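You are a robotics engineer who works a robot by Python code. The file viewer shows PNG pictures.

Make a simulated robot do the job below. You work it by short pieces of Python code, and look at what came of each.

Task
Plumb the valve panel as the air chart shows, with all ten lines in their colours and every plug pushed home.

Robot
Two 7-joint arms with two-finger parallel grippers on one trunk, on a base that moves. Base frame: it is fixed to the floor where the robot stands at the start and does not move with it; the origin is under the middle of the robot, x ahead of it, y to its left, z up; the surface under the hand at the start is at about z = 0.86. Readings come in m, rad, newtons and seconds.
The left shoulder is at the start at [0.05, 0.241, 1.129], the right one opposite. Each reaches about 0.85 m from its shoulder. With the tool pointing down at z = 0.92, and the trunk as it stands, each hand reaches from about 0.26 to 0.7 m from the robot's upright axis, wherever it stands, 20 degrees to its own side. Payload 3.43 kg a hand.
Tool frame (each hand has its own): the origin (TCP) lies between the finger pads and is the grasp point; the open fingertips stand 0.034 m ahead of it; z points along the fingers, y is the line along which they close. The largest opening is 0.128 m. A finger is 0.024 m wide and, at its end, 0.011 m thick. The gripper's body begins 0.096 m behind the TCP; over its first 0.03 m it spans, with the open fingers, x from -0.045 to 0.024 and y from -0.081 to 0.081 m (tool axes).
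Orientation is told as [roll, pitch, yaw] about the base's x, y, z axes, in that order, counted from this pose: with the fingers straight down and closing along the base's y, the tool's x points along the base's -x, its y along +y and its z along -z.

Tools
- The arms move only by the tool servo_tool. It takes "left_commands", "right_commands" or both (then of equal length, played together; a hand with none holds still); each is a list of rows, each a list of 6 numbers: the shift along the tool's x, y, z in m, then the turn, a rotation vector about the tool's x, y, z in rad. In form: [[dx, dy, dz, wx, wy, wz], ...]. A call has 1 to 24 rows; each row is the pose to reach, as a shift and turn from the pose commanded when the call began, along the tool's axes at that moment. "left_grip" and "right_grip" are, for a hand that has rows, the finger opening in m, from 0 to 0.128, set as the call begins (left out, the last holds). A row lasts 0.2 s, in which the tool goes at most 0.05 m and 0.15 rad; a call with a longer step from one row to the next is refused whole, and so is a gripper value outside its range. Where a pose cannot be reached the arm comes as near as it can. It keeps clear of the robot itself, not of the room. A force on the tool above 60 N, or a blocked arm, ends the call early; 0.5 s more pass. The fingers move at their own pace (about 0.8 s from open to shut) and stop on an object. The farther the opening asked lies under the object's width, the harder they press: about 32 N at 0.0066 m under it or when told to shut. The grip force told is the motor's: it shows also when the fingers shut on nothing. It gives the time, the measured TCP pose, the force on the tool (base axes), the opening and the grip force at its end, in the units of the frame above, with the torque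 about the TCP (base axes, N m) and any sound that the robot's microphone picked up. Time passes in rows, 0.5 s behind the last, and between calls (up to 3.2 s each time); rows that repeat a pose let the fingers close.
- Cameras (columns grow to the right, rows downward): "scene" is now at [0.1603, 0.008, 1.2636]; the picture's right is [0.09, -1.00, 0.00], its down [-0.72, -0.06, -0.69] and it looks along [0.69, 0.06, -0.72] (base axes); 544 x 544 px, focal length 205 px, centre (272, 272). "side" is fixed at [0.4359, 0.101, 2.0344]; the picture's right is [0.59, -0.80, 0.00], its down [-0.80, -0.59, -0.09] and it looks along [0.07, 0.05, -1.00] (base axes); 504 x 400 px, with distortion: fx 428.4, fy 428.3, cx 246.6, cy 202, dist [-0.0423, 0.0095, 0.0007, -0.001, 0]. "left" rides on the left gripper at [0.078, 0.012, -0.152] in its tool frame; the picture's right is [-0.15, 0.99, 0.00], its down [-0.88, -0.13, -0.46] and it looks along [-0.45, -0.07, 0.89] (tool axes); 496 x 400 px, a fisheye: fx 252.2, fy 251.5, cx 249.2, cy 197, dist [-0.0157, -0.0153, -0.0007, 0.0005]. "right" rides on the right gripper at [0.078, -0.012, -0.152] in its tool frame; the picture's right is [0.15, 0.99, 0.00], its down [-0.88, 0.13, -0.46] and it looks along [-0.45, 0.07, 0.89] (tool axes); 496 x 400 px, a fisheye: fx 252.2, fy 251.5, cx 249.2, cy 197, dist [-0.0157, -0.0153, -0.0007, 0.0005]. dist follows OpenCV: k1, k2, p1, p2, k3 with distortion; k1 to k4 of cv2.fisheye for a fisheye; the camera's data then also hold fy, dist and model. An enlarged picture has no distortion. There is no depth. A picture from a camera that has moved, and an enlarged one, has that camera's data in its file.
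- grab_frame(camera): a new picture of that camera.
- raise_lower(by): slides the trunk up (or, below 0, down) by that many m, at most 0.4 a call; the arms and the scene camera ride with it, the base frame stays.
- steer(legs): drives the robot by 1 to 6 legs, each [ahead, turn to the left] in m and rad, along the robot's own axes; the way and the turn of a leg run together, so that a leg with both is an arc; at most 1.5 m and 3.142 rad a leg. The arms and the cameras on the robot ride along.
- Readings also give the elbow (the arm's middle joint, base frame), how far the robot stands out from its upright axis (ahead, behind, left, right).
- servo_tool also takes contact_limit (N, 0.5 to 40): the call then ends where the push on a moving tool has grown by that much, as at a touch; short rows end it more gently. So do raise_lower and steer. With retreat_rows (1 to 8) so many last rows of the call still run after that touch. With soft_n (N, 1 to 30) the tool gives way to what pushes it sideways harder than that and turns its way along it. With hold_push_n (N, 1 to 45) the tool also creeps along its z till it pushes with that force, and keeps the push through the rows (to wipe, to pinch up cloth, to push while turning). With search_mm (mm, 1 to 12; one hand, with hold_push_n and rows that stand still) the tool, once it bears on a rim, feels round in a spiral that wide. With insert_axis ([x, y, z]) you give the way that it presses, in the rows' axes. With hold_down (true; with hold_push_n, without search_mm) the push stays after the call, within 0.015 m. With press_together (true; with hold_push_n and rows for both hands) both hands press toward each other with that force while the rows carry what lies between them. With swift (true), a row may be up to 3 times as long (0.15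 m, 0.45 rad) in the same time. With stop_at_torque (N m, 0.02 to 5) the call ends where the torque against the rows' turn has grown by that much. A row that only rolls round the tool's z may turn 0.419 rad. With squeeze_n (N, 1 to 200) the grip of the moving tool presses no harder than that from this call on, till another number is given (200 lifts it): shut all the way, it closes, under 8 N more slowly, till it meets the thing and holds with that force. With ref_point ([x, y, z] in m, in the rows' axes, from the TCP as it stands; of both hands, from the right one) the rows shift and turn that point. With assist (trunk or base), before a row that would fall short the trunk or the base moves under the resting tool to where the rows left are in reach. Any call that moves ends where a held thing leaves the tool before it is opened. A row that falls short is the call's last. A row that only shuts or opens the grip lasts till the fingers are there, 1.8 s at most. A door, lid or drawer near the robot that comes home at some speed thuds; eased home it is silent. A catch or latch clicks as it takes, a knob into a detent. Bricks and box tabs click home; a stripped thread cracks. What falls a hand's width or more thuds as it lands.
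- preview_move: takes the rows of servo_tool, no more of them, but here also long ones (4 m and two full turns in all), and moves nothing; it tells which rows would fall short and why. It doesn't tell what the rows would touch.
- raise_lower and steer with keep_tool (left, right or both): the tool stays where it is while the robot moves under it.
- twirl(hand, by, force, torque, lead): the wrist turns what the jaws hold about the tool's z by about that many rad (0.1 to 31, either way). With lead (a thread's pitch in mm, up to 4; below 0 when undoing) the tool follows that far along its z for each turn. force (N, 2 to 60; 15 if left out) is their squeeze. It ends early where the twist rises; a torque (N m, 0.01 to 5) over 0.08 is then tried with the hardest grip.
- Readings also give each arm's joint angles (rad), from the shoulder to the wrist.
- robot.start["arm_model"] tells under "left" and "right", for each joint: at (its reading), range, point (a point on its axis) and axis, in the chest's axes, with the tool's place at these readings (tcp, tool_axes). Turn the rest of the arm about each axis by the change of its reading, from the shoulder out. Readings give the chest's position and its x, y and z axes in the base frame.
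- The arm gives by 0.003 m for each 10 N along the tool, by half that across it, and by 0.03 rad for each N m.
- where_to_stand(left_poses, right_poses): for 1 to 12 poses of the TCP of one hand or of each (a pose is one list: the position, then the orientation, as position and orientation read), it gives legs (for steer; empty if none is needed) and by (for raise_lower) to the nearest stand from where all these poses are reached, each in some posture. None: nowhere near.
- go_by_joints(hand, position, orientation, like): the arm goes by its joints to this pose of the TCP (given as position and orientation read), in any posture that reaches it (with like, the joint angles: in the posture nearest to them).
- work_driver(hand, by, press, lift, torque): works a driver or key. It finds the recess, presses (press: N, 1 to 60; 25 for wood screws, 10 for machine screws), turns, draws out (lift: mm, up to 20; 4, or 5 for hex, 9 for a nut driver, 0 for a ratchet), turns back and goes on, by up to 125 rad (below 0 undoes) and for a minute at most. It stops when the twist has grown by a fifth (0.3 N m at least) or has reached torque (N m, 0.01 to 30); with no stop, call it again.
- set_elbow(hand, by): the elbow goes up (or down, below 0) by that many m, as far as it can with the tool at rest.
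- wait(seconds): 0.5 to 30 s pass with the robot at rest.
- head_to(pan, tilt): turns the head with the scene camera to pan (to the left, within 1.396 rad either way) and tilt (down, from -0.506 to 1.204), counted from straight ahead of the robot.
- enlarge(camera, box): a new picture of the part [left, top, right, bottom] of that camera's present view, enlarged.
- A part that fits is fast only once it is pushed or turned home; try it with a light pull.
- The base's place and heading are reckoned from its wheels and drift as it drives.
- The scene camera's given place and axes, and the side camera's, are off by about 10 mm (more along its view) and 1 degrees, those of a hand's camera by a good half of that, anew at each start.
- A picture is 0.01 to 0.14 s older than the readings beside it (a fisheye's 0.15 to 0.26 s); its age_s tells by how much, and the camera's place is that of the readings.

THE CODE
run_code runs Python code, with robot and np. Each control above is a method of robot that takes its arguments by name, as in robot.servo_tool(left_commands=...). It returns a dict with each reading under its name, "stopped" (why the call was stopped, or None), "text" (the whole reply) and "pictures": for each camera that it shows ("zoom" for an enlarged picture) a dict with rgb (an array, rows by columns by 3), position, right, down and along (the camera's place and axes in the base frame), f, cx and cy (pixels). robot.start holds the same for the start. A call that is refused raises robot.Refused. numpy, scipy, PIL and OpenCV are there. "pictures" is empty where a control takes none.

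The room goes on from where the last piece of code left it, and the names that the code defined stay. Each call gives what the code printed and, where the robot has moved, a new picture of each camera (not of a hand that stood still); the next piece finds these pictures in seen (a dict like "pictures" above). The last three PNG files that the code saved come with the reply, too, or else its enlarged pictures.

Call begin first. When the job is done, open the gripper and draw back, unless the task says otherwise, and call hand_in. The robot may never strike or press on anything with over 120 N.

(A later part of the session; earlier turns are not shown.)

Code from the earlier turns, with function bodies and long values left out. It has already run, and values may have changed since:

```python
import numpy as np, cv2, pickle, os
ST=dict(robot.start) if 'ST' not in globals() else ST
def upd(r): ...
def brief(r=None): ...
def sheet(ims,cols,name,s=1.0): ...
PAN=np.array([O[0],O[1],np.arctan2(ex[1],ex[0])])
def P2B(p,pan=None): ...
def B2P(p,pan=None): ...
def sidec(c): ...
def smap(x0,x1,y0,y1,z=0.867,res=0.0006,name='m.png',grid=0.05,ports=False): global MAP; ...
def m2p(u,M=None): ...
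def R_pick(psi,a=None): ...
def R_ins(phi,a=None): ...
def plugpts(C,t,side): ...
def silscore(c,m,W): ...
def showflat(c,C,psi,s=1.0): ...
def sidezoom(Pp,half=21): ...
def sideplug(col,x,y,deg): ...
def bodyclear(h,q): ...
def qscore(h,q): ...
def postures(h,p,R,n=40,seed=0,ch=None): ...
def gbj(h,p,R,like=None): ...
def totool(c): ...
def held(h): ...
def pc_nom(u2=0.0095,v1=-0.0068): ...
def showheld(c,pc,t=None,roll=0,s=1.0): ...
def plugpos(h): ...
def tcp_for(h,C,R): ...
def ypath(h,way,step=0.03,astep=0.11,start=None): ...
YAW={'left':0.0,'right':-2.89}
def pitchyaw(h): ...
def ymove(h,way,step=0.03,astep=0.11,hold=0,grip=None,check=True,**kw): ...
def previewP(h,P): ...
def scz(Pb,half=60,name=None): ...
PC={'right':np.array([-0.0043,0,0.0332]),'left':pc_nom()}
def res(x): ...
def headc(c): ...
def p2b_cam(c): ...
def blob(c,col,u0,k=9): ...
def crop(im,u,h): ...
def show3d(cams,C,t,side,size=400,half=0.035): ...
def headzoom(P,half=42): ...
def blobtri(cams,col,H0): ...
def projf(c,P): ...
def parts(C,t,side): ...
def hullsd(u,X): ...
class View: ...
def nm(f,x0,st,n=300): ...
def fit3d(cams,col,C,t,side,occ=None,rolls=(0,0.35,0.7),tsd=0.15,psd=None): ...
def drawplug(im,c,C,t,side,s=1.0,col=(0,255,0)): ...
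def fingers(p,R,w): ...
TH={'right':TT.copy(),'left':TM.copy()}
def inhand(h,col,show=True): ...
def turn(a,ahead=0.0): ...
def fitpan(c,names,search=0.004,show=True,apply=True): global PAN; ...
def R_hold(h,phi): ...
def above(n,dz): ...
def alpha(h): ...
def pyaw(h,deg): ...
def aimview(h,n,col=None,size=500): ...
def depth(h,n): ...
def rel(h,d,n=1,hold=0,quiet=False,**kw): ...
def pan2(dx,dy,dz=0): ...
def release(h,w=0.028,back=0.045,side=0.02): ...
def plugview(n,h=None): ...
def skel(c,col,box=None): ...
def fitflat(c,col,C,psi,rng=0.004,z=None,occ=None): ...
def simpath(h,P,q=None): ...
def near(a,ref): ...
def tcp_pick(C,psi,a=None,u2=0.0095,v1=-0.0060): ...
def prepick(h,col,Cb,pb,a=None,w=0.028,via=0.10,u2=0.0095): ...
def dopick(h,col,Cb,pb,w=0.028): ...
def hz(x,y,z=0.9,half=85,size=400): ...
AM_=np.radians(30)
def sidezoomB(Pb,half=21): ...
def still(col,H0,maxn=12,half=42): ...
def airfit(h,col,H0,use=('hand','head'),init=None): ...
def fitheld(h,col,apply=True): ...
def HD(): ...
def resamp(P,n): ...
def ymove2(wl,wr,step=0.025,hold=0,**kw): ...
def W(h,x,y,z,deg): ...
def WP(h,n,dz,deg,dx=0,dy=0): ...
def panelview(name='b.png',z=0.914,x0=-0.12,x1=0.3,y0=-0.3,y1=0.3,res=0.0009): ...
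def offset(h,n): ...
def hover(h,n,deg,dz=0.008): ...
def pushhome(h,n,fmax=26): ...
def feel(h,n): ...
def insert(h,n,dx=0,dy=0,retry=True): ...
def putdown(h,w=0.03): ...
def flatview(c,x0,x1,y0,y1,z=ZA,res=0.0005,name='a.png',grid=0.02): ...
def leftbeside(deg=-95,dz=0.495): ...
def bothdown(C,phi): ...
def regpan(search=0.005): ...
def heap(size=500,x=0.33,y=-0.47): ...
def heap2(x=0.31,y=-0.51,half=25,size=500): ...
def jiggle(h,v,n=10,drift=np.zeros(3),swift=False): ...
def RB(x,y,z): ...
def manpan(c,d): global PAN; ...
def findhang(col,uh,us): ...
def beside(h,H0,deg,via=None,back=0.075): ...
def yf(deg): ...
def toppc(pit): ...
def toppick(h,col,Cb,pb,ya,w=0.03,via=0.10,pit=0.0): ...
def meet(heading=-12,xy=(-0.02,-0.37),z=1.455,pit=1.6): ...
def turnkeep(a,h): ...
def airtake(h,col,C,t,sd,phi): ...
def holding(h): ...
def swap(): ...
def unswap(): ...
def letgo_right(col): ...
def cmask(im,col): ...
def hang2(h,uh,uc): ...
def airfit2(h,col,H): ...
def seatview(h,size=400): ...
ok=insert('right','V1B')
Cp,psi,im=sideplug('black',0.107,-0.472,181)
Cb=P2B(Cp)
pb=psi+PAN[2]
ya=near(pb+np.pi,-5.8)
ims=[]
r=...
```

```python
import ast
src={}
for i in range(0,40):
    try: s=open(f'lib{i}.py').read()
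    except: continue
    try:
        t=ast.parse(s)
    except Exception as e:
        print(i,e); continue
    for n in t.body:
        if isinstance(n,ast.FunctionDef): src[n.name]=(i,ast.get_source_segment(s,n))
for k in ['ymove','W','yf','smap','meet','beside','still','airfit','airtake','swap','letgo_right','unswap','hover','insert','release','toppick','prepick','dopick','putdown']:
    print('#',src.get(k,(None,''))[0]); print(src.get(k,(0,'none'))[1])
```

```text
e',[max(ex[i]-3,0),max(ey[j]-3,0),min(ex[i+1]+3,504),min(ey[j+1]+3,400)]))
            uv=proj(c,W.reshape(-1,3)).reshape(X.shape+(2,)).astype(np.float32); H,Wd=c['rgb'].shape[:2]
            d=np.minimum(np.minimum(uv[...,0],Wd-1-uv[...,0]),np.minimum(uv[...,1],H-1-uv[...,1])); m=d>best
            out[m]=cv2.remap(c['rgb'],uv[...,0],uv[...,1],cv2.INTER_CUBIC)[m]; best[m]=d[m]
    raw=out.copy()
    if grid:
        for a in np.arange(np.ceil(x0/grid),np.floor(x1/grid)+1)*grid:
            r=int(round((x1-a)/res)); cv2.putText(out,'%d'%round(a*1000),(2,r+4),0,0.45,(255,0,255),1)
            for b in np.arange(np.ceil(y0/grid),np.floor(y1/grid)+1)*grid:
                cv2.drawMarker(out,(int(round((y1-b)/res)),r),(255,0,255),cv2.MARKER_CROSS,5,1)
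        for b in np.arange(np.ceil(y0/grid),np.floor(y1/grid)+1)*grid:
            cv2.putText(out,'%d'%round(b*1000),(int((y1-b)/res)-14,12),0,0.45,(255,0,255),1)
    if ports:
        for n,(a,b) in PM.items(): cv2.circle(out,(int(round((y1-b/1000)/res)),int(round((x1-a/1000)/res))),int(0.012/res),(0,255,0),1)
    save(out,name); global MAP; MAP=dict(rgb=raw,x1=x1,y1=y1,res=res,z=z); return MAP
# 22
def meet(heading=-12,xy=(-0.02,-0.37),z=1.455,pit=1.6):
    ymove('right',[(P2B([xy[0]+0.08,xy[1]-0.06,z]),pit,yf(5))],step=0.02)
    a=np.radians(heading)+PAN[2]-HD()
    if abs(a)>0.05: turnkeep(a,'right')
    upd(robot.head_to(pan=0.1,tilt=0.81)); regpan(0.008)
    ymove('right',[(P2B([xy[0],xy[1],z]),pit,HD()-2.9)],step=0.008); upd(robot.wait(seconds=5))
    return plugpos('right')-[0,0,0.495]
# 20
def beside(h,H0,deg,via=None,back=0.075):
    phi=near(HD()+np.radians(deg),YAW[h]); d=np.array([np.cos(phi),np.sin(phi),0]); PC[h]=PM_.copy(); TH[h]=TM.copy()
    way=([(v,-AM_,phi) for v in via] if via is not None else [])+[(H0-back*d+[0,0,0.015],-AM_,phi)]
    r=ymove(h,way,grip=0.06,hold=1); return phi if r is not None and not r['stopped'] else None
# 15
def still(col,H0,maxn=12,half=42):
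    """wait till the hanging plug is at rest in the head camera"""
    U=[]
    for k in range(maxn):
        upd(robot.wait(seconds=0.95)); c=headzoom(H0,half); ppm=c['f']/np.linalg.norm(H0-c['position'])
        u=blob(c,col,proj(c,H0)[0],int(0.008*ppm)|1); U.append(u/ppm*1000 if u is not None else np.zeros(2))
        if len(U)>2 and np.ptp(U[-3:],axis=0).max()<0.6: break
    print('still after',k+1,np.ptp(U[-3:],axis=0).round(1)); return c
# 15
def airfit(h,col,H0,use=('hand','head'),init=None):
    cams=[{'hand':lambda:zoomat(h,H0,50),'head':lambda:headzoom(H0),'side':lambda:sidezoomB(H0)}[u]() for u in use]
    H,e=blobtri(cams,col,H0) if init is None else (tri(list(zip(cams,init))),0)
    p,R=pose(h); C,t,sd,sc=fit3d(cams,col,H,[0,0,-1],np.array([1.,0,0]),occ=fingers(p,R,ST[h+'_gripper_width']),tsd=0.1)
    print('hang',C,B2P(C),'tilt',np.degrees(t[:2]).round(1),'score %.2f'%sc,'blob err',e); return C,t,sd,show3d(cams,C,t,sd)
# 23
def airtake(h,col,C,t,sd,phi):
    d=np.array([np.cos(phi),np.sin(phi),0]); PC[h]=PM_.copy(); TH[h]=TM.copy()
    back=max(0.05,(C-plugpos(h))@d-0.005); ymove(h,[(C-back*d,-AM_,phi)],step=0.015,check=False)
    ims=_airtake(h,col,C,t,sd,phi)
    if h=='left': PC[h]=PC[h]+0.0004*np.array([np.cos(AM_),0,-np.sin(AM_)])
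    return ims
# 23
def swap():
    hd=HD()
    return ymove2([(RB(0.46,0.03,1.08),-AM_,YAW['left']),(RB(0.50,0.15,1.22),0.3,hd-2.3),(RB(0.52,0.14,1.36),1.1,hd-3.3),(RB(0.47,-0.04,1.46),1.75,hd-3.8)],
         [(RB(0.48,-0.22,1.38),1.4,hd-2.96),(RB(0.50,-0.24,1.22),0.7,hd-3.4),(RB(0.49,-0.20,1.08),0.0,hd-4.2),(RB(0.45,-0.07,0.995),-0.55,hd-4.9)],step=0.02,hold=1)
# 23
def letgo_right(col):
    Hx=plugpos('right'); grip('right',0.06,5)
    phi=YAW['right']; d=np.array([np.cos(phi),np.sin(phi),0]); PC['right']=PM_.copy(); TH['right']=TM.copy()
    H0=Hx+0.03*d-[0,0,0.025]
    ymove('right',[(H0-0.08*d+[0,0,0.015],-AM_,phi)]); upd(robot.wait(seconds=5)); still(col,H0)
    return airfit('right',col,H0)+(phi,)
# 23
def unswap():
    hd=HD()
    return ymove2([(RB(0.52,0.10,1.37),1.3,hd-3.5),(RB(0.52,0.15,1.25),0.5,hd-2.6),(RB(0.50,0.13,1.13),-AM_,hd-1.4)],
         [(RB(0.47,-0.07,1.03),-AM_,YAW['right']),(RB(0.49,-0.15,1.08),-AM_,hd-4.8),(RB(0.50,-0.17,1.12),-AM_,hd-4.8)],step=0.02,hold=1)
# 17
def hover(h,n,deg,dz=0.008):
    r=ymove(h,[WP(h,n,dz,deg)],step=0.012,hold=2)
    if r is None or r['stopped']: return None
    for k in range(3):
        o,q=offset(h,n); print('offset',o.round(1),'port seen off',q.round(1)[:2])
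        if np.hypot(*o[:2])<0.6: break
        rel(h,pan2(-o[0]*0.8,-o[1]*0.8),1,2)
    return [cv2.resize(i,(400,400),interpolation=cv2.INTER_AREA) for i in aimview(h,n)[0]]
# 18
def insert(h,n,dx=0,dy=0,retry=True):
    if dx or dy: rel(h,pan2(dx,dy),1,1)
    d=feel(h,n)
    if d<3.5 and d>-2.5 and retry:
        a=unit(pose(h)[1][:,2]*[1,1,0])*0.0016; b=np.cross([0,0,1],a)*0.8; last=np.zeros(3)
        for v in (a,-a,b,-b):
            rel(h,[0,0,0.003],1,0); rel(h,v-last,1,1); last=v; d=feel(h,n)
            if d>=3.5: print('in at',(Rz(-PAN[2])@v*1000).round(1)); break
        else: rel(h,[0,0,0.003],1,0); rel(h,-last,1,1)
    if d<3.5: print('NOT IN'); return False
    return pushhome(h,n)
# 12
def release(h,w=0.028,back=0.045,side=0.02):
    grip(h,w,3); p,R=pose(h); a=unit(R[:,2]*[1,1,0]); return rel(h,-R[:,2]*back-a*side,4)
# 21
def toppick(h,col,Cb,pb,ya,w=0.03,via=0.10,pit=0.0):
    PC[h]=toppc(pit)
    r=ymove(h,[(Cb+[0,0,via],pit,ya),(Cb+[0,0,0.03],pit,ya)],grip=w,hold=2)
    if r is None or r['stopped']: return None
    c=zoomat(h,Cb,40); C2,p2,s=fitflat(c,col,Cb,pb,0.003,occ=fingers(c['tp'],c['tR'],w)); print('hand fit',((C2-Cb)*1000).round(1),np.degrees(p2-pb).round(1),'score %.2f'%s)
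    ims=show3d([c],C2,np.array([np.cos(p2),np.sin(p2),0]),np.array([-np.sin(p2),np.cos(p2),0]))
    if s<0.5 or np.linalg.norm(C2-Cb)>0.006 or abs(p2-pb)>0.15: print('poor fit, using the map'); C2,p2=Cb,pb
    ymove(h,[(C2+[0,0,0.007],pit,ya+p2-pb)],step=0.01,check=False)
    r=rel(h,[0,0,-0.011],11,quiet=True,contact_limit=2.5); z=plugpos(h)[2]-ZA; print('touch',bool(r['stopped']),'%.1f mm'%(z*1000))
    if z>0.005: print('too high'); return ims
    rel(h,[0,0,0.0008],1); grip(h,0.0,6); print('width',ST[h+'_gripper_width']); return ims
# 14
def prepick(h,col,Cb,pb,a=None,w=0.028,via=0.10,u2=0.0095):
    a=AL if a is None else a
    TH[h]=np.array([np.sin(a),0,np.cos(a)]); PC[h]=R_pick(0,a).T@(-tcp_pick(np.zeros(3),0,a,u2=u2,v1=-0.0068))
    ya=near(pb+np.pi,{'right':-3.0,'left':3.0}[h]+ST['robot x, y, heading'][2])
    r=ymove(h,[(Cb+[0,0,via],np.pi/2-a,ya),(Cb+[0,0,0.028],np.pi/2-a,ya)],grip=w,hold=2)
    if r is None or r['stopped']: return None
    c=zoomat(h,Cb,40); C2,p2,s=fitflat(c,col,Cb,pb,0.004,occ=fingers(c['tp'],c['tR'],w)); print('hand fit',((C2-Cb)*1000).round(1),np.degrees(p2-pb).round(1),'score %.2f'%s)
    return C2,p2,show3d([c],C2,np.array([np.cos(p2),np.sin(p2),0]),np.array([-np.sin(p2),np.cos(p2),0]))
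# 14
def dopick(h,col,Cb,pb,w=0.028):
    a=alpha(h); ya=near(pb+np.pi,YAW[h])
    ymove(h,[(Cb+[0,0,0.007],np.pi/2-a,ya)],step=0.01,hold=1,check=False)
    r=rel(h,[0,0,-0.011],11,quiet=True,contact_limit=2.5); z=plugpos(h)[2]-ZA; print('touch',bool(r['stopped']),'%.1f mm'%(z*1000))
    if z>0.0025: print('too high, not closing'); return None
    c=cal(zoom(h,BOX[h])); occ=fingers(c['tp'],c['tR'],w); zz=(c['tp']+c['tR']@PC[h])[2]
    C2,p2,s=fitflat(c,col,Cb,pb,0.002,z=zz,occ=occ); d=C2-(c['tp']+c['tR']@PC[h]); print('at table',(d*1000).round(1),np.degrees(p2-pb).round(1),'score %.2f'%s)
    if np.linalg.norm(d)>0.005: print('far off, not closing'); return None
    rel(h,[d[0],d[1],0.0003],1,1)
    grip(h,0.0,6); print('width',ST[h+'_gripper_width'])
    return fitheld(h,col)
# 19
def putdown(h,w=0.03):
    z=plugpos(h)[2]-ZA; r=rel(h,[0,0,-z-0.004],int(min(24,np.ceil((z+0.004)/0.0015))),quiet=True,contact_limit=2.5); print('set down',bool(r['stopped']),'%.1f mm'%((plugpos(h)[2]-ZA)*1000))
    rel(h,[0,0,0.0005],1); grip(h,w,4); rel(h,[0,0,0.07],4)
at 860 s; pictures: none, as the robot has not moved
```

```python
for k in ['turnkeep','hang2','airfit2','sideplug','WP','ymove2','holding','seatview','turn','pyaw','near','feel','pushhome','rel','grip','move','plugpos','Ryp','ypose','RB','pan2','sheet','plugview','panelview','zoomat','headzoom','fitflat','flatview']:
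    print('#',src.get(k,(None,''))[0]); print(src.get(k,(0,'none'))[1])
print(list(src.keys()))
sheet([hz(0.14,-0.46,0.95,60,600), hz(0.1,-0.46,1.1,140,600)],2,'a.png')
```

```text
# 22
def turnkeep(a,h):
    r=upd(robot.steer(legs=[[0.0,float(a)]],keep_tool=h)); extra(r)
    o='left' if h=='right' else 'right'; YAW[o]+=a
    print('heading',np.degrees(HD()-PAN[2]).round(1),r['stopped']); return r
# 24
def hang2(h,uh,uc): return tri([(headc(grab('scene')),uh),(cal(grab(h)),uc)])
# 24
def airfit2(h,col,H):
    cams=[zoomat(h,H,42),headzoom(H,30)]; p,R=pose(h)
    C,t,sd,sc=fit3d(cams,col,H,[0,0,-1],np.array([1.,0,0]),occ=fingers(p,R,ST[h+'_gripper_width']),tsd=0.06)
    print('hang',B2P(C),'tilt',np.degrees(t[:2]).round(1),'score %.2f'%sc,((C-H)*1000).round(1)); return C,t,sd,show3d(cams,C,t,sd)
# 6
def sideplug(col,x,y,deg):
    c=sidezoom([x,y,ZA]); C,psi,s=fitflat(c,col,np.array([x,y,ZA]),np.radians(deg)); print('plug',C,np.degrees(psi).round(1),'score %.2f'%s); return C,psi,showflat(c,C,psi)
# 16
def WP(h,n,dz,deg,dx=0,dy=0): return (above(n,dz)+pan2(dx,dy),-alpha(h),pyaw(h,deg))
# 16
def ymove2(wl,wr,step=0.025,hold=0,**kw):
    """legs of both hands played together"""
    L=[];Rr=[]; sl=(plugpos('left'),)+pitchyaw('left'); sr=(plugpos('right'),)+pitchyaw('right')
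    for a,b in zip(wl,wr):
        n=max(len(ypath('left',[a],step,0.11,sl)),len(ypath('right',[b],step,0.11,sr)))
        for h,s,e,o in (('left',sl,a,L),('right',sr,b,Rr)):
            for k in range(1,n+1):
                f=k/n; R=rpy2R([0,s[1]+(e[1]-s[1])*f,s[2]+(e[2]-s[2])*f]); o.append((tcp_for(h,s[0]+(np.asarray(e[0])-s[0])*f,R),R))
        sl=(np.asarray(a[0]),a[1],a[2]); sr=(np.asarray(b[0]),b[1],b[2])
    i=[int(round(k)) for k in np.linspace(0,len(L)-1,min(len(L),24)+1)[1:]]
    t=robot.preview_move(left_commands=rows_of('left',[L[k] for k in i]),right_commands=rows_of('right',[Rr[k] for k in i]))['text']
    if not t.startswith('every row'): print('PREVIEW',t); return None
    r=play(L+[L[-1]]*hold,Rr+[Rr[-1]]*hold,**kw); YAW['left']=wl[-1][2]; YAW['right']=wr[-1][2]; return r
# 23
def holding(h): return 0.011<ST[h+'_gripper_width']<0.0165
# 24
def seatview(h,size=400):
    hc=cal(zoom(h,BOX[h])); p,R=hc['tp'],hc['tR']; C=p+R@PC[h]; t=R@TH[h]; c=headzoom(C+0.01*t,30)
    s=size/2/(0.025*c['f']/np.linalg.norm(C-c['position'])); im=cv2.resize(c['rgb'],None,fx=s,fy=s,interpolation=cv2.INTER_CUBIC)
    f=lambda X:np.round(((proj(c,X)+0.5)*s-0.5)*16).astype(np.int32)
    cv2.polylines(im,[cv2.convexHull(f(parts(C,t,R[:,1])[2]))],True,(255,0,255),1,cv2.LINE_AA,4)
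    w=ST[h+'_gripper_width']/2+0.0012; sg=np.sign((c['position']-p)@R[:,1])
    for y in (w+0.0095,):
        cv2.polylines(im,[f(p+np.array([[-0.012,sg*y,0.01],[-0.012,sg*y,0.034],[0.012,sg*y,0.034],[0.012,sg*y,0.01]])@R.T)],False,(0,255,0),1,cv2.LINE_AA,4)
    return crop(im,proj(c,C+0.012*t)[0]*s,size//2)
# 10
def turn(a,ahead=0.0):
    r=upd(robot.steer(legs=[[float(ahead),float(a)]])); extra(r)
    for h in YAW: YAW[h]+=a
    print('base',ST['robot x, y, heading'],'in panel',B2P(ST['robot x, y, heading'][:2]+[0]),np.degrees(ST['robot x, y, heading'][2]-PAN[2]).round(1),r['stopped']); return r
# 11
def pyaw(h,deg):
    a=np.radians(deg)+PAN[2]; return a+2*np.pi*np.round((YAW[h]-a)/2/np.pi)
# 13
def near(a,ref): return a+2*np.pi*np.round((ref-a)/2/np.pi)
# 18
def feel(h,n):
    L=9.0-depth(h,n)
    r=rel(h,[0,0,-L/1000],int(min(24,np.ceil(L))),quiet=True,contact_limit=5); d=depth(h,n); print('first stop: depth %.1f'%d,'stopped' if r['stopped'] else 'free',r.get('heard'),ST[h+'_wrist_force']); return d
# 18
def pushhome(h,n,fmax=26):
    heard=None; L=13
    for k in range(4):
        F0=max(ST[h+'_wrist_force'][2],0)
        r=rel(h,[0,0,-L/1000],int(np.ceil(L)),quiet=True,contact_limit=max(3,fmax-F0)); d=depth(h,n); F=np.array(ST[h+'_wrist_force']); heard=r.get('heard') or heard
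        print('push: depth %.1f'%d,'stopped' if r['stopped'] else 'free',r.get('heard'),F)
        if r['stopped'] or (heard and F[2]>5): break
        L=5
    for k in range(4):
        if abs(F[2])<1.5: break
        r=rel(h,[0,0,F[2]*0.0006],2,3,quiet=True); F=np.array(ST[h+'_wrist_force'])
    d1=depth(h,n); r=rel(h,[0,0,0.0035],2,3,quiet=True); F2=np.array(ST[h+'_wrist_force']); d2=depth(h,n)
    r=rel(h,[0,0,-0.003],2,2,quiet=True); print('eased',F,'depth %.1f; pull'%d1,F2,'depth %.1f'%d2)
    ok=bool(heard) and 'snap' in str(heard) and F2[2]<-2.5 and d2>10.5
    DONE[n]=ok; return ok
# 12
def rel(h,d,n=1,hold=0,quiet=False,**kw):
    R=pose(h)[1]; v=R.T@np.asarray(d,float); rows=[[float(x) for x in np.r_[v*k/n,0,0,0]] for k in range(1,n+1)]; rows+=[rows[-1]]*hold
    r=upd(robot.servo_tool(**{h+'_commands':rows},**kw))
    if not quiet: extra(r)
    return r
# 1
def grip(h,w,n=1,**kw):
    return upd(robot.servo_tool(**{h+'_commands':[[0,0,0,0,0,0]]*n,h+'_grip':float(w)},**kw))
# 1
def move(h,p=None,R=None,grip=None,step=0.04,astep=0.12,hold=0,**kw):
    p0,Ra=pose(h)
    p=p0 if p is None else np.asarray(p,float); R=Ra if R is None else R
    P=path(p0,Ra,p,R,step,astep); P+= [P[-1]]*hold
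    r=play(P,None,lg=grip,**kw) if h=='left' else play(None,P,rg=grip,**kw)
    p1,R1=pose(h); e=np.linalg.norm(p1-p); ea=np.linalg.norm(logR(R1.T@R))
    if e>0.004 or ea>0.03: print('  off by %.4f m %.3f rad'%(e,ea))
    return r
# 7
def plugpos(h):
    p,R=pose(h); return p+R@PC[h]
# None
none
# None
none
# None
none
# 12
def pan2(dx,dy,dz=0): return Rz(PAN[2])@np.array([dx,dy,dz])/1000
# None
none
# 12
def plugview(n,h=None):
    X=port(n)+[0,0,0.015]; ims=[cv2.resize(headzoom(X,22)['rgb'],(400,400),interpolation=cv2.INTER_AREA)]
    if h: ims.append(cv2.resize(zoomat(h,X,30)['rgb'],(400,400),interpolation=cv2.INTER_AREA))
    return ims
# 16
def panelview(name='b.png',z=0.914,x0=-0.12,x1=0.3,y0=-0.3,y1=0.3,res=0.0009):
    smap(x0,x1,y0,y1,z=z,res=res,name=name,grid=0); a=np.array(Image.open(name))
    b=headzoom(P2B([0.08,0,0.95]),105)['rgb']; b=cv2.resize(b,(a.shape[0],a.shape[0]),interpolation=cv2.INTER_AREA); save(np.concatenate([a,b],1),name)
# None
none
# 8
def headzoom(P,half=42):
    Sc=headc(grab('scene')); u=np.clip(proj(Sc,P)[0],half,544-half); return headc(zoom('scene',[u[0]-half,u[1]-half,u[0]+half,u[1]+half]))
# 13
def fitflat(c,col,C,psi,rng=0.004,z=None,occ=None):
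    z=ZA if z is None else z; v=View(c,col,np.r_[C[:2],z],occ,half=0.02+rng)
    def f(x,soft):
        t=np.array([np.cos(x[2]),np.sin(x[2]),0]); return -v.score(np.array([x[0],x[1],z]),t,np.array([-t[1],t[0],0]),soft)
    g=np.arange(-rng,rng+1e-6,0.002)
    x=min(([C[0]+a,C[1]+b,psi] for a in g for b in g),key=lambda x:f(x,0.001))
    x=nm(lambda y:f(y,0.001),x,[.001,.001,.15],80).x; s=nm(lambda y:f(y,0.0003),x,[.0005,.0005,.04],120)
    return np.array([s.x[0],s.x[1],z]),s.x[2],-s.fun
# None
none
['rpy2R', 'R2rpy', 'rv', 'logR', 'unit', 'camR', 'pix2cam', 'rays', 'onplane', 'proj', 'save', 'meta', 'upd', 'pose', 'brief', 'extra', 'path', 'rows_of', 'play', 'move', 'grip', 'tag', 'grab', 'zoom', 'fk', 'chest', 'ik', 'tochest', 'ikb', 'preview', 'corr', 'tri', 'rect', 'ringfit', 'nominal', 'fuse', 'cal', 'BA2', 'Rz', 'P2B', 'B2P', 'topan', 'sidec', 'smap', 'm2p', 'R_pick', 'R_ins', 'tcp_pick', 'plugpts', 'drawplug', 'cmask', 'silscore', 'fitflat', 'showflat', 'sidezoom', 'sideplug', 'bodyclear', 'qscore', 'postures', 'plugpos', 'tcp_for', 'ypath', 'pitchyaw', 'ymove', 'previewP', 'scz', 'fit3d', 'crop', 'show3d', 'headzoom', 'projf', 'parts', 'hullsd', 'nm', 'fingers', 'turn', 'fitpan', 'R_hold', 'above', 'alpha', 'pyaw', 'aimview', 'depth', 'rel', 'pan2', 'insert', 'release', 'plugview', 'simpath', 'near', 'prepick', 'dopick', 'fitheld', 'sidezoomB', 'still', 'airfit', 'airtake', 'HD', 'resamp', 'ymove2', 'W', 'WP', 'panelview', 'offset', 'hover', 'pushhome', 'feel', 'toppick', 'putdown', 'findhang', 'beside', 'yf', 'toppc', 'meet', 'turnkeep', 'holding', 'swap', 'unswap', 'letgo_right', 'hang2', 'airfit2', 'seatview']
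at 860 s; pictures: a.png
```

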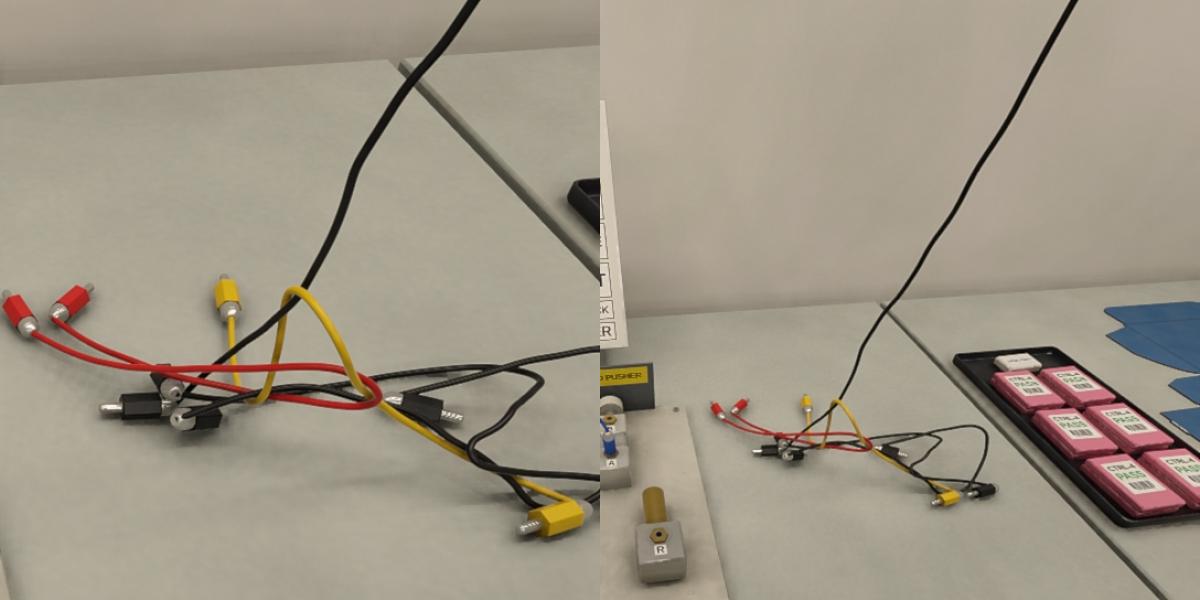

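```python
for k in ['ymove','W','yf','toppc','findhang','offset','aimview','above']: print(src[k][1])
print(B2P(plugpos('right')), pitchyaw('right'), YAW)
ims=[hz(0.14,-0.44,0.90,28,600)]
r=ymove('right',[(P2B([0.05,-0.46,1.37]),1.5,yf(5))],step=0.006,contact_limit=6,hold=2)
ims.append(hz(0.14,-0.46,0.95,60,600))
sheet(ims,2,'a.png')
```

```text
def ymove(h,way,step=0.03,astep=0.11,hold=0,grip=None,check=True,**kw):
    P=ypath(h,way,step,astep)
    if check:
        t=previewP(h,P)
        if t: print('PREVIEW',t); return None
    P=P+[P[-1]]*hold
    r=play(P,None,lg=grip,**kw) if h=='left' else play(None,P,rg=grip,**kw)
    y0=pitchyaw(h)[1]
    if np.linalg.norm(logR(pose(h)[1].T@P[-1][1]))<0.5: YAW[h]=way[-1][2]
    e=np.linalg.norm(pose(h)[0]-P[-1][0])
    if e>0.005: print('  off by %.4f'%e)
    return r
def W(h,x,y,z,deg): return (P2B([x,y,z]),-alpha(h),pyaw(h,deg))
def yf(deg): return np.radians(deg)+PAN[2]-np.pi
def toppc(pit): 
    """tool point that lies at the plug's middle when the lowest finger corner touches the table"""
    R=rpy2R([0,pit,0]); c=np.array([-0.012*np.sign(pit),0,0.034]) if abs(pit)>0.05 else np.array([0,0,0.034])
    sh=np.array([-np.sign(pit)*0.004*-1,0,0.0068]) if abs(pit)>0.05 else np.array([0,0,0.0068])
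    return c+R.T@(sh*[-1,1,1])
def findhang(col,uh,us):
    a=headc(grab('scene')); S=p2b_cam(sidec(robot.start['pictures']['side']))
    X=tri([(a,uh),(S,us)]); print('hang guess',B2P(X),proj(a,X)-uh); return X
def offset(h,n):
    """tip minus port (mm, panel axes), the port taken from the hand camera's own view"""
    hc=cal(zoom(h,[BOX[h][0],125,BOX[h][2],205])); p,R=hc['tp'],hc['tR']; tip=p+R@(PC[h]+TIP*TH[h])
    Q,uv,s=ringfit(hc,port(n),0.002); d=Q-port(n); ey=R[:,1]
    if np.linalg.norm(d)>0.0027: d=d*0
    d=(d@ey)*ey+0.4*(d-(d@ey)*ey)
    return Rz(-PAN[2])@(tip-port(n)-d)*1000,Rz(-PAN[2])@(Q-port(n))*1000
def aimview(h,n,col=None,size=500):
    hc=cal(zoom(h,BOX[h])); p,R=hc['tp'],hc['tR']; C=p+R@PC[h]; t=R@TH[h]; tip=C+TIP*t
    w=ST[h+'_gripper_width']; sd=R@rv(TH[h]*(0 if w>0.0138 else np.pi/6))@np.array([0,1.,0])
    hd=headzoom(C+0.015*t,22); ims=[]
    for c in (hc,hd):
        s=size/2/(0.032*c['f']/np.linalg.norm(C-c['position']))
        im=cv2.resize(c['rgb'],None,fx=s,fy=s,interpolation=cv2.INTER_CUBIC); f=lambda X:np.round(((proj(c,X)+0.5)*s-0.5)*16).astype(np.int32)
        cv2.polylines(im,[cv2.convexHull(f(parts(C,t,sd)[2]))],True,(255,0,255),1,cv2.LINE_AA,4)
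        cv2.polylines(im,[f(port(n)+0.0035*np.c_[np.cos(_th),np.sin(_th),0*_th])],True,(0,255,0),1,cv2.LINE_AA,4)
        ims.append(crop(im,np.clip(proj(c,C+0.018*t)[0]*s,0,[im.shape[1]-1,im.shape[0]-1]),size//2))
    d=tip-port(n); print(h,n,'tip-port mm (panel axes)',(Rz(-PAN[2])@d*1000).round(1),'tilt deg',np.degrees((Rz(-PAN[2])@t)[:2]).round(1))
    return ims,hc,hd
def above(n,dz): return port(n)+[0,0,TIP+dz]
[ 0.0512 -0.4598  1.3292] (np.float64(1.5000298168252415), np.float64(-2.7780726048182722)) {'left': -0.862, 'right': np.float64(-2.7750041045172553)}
at 862 s; pictures: scene, right, side, a.png
```

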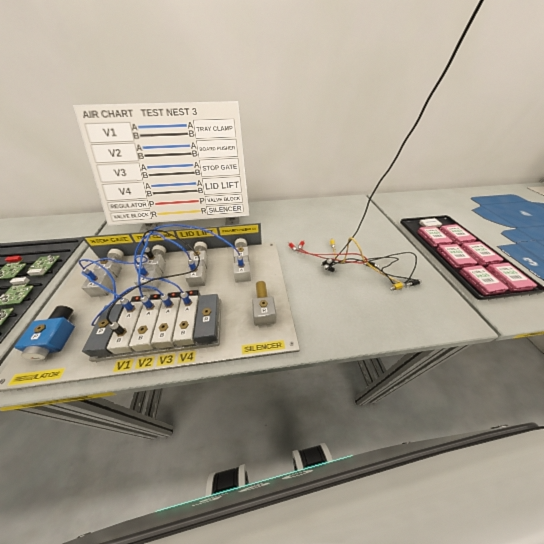

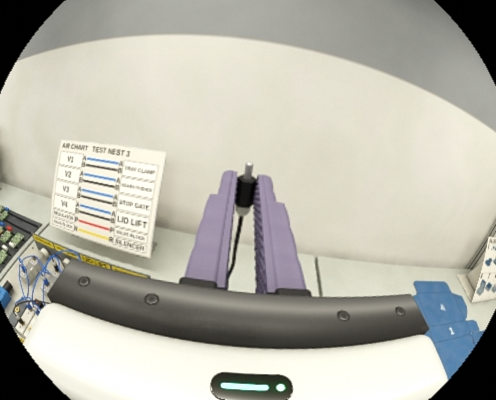

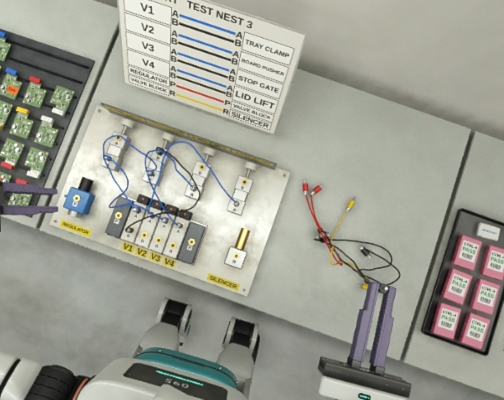

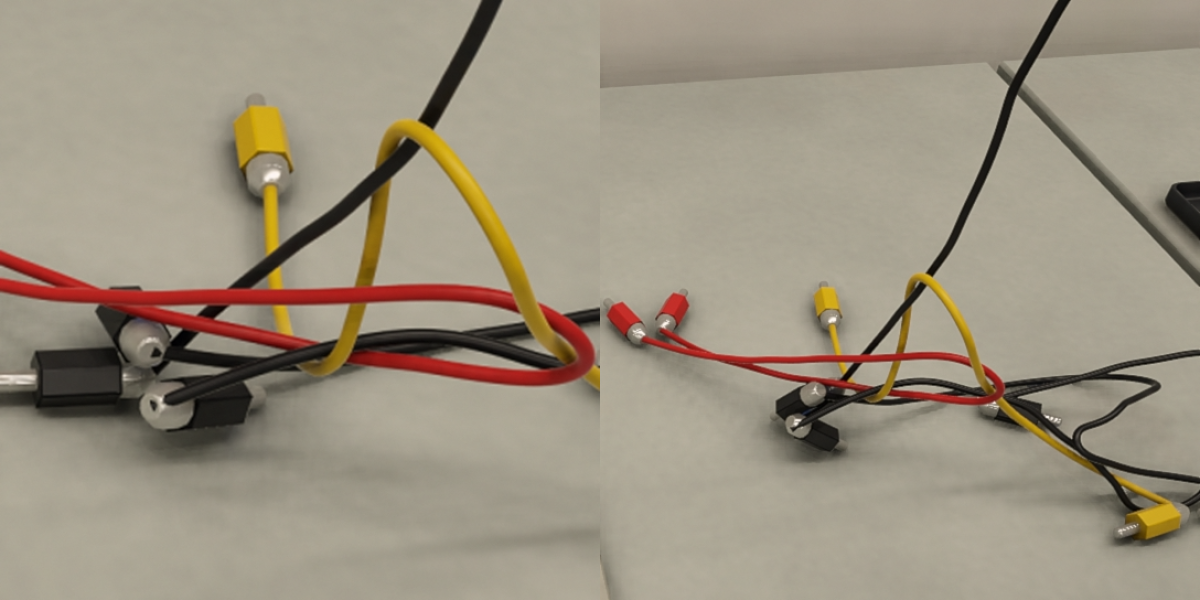

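```python
ims=[]
for z in (1.40,1.44):
    r=ymove('right',[(P2B([0.05,-0.46,z]),1.5,yf(5))],step=0.006,contact_limit=6,hold=2)
    ims.append(hz(0.14,-0.46,0.95,60,600))
sheet(ims,2,'a.png')
```

```text
at 867 s; pictures: scene, right, side, a.png
```

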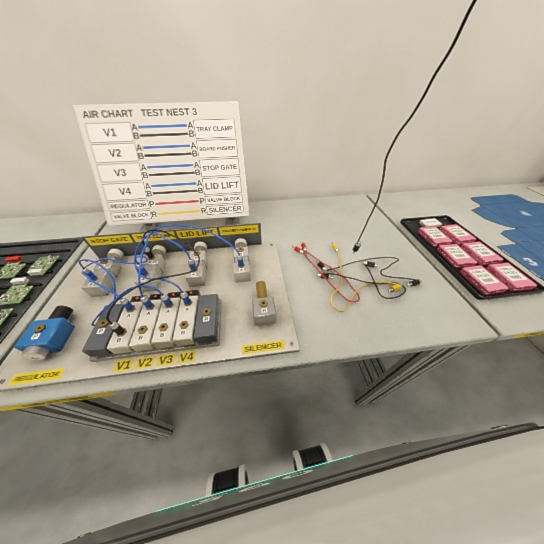

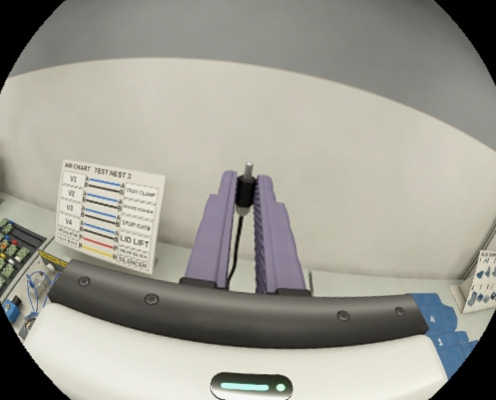

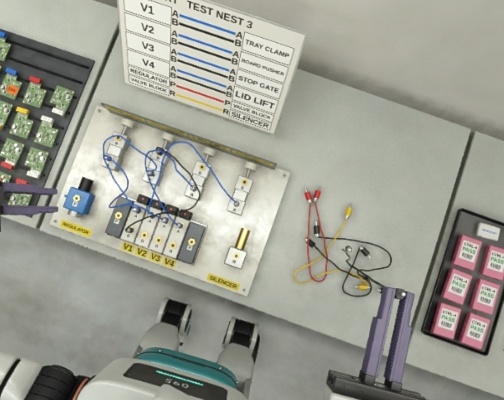

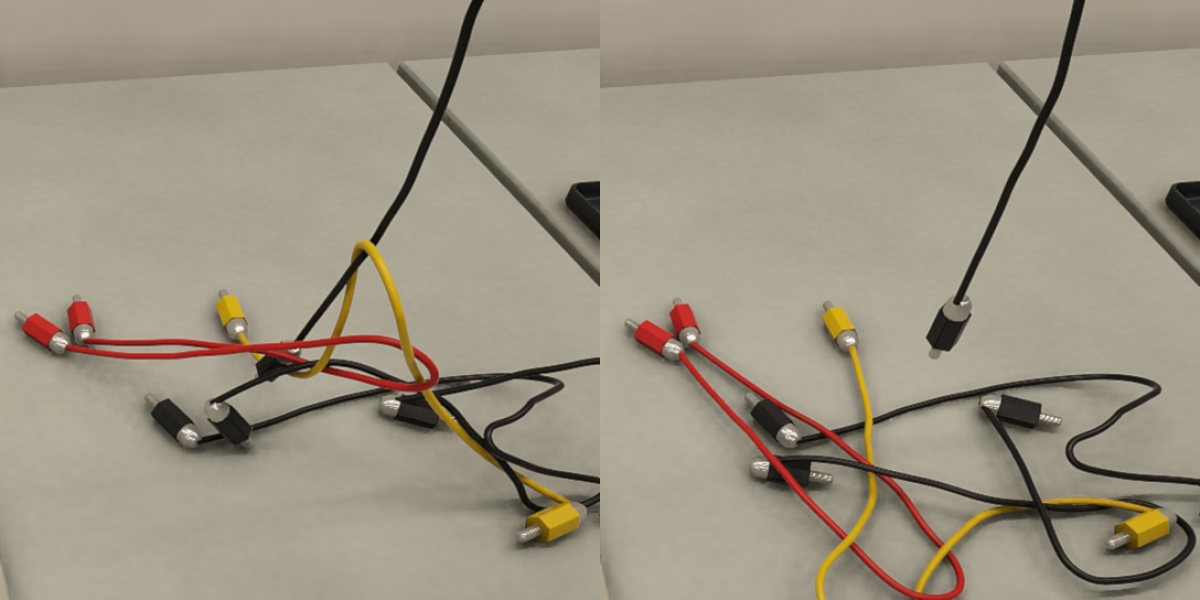

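```python
H0=meet()
phi=beside('left',H0,-75,[P2B([0,-0.05,1.14]),H0+pan2(0,100,110)],back=0.085); print(phi)
still('black',H0)
C,t,sd,ims=airfit('left','black',H0); sheet(ims,2,'a.png')
```

```text
heading -11.5 None
panel shift [-0.7  0.8  2.2] resid mm [0.  0.  0.  0.  0.  0.1 0.1 0. ]
-1.2309969389957471
still after 3 [0. 0.]
hang [ 0.4268 -0.046   0.958 ] [-0.0111 -0.3765  0.958 ] tilt [-0.1  0.3] score 0.80 blob err [array([-4.9, -4.5]), array([ 1.4, -4.9])]
at 893 s; pictures: scene, right, left, side, a.png
```

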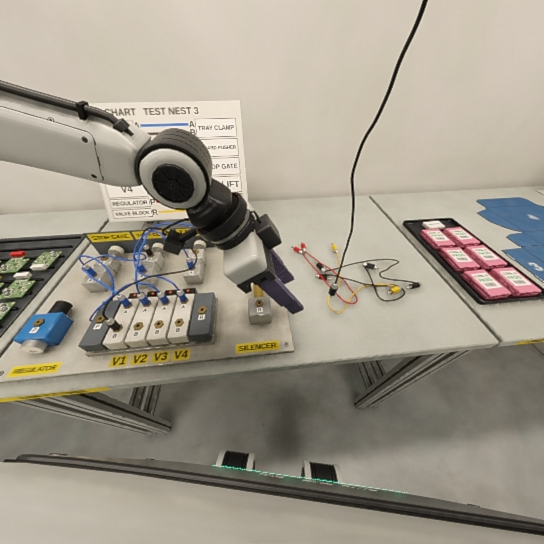

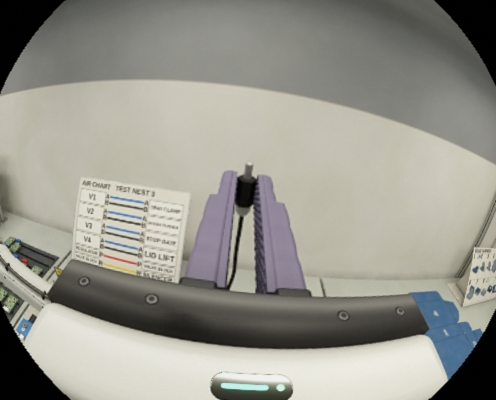

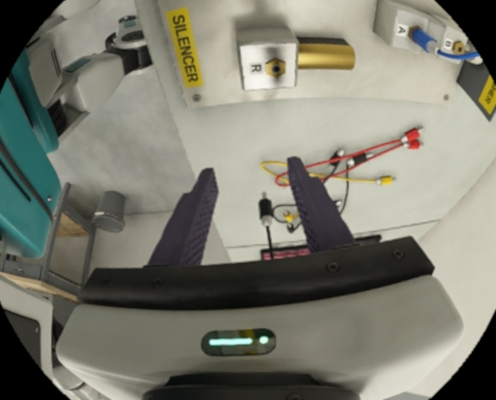

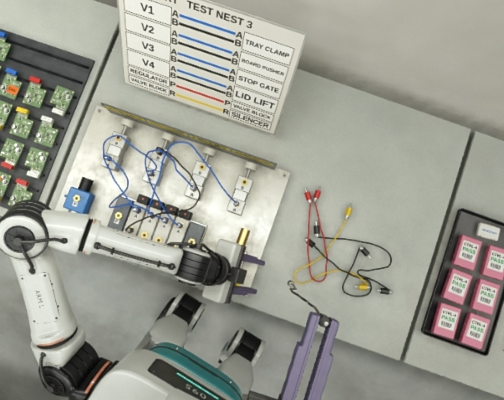

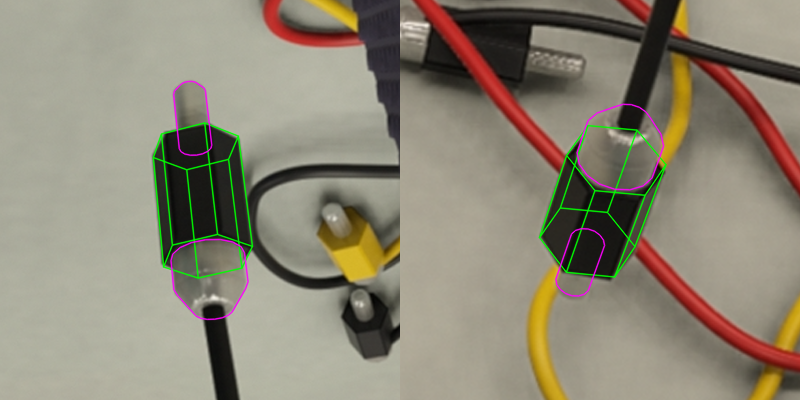

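```python
ims=airtake('left','black',C,t,sd,phi); print(holding('left'),ST['left_gripper_width'],PC['left'],TH['left']); sheet(ims+[seatview('left')],3,'a.png')
```

```text
between fingers: off [ 0.6 -2.5 -1.3] moved [-1.6 -0.5  0.1] score 0.81
width 0.0145
held: along 0.2 mm, across -0.0 mm, score 0.85
True 0.0145 [0.0022 0.     0.03  ] [0.4964 0.     0.8681]
at 899 s; pictures: scene, left, side, a.png
```

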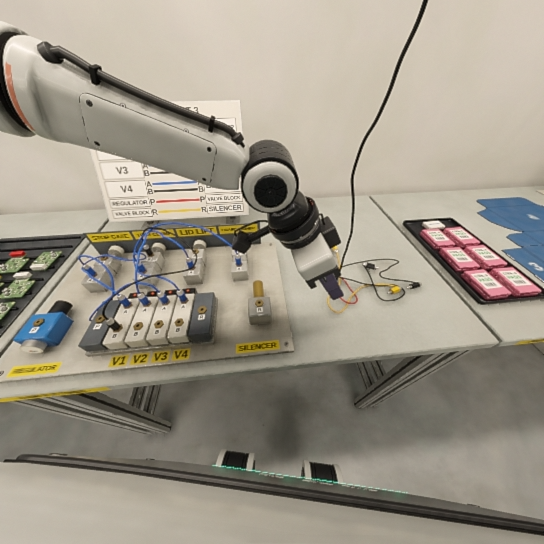

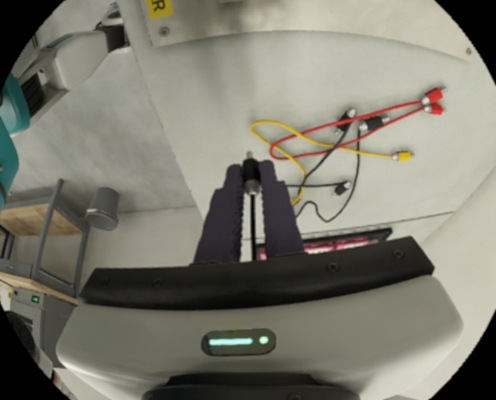

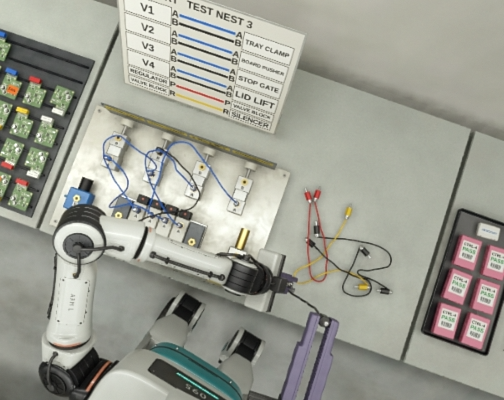

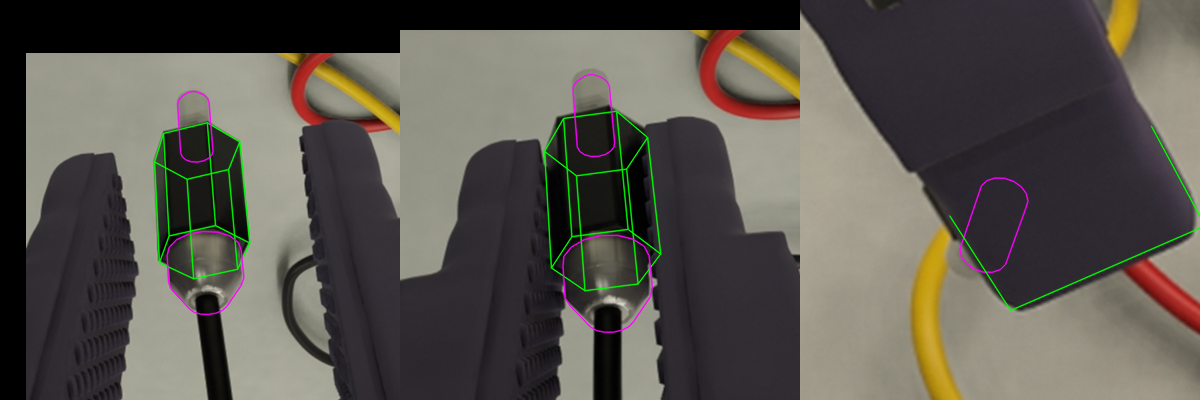

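```python
r=swap(); print(r and r['stopped'])
if r and not r['stopped'] and holding('left'):
    C,t,sd,ims,phi=letgo_right('black'); sheet(ims,2,'a.png')
```

```text
None
still after 3 [0. 0.]
hang [ 0.454  -0.0256  0.9677] [ 0.0207 -0.3645  0.9677] tilt [-2.5  9.2] score 0.16 blob err [array([-52.5,  50.8]), array([12.9, 47.7])]
at 919 s; pictures: scene, right, left, side, a.png
```

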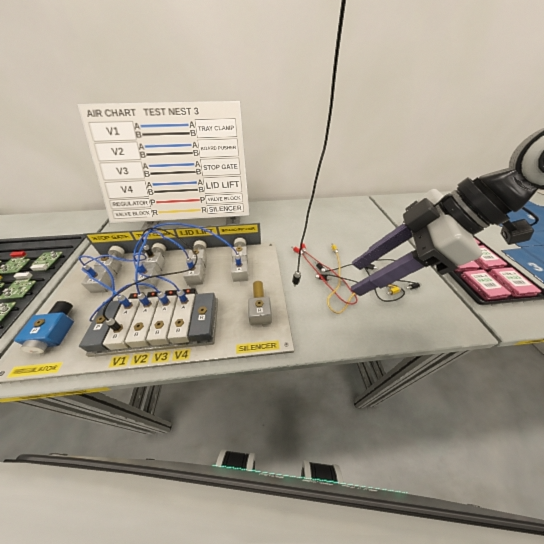

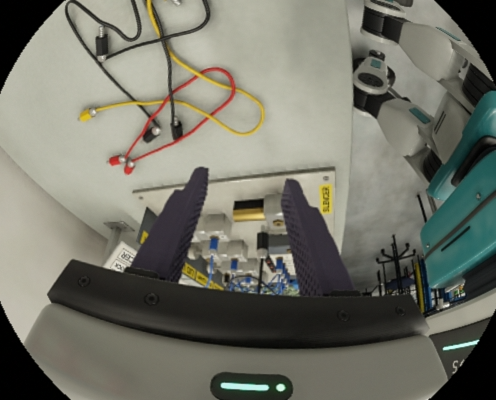

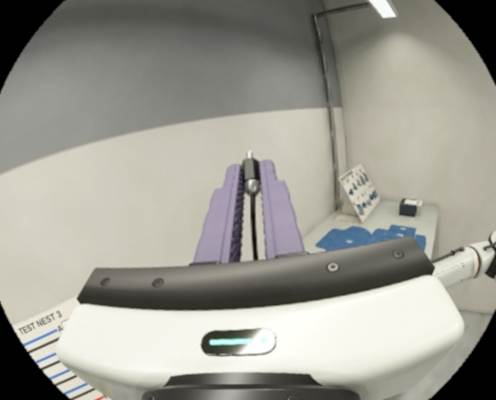

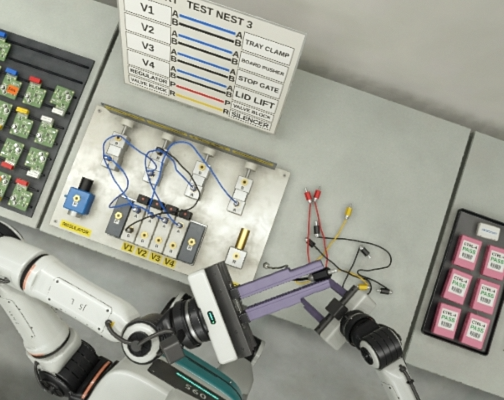

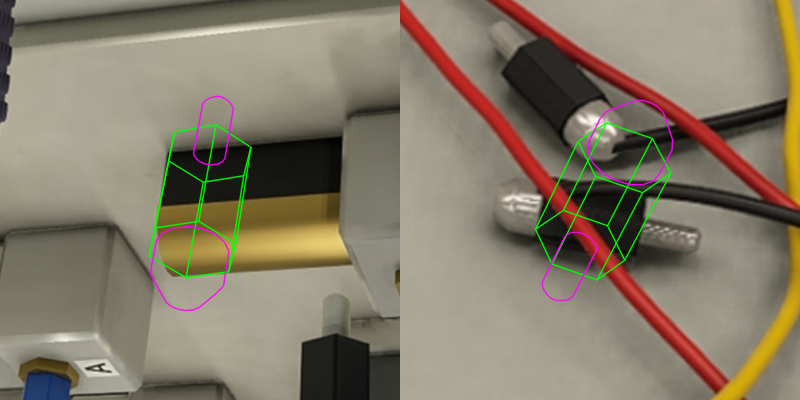

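```python
H=hang2('right',(296,279),(262,241)); print(B2P(H)); still('black',H,half=20)
C,t,sd,ims=airfit2('right','black',H); sheet(ims,2,'a.png')
```

```text
[ 0.0113 -0.3029  0.9764]
still after 3 [0. 0.]
hang [ 0.0094 -0.3033  0.9793] tilt [0.2 2.4] score 0.78 [-1.7 -0.9  2.9]
at 922 s; pictures: scene, side, a.png
```

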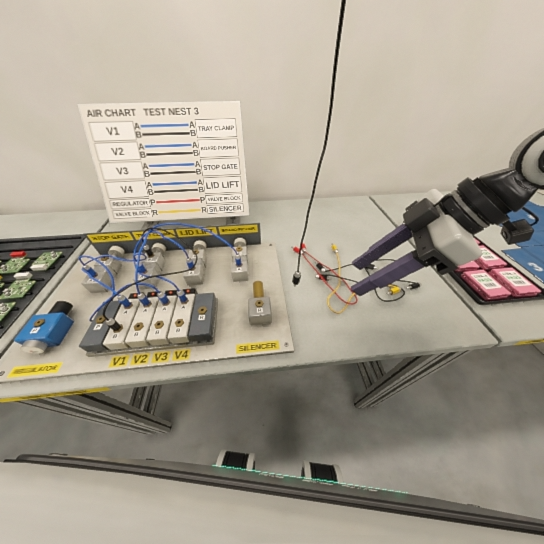

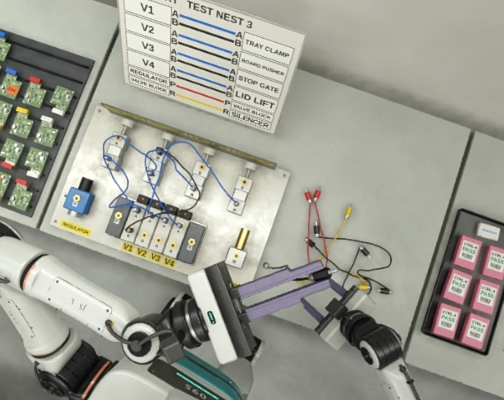

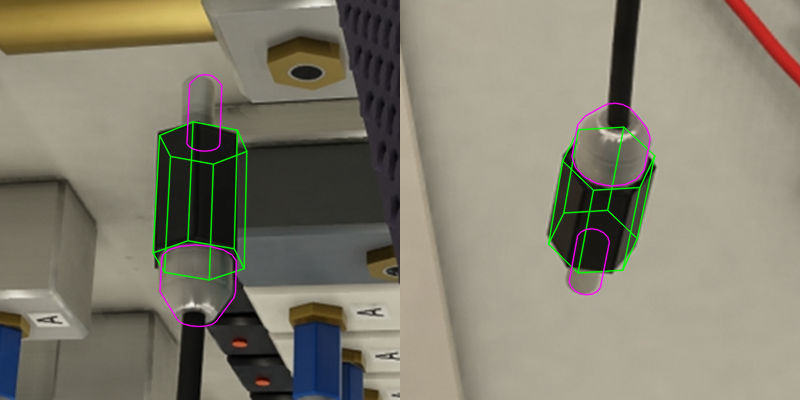

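```python
ims=airtake('right','black',C,t,sd,phi); print(holding('right'),ST['right_gripper_width'],PC['right'],TH['right']); sheet(ims+[seatview('right')],3,'a.png')
```

```text
between fingers: off [-1.5  0.   1. ] moved [-0.2  0.2  0.1] score 0.78
width 0.013
held: along -0.1 mm, across -0.3 mm, score 0.81
True 0.013 [0.0017 0.     0.03  ] [0.5226 0.     0.8526]
at 928 s; pictures: scene, right, side, a.png
```

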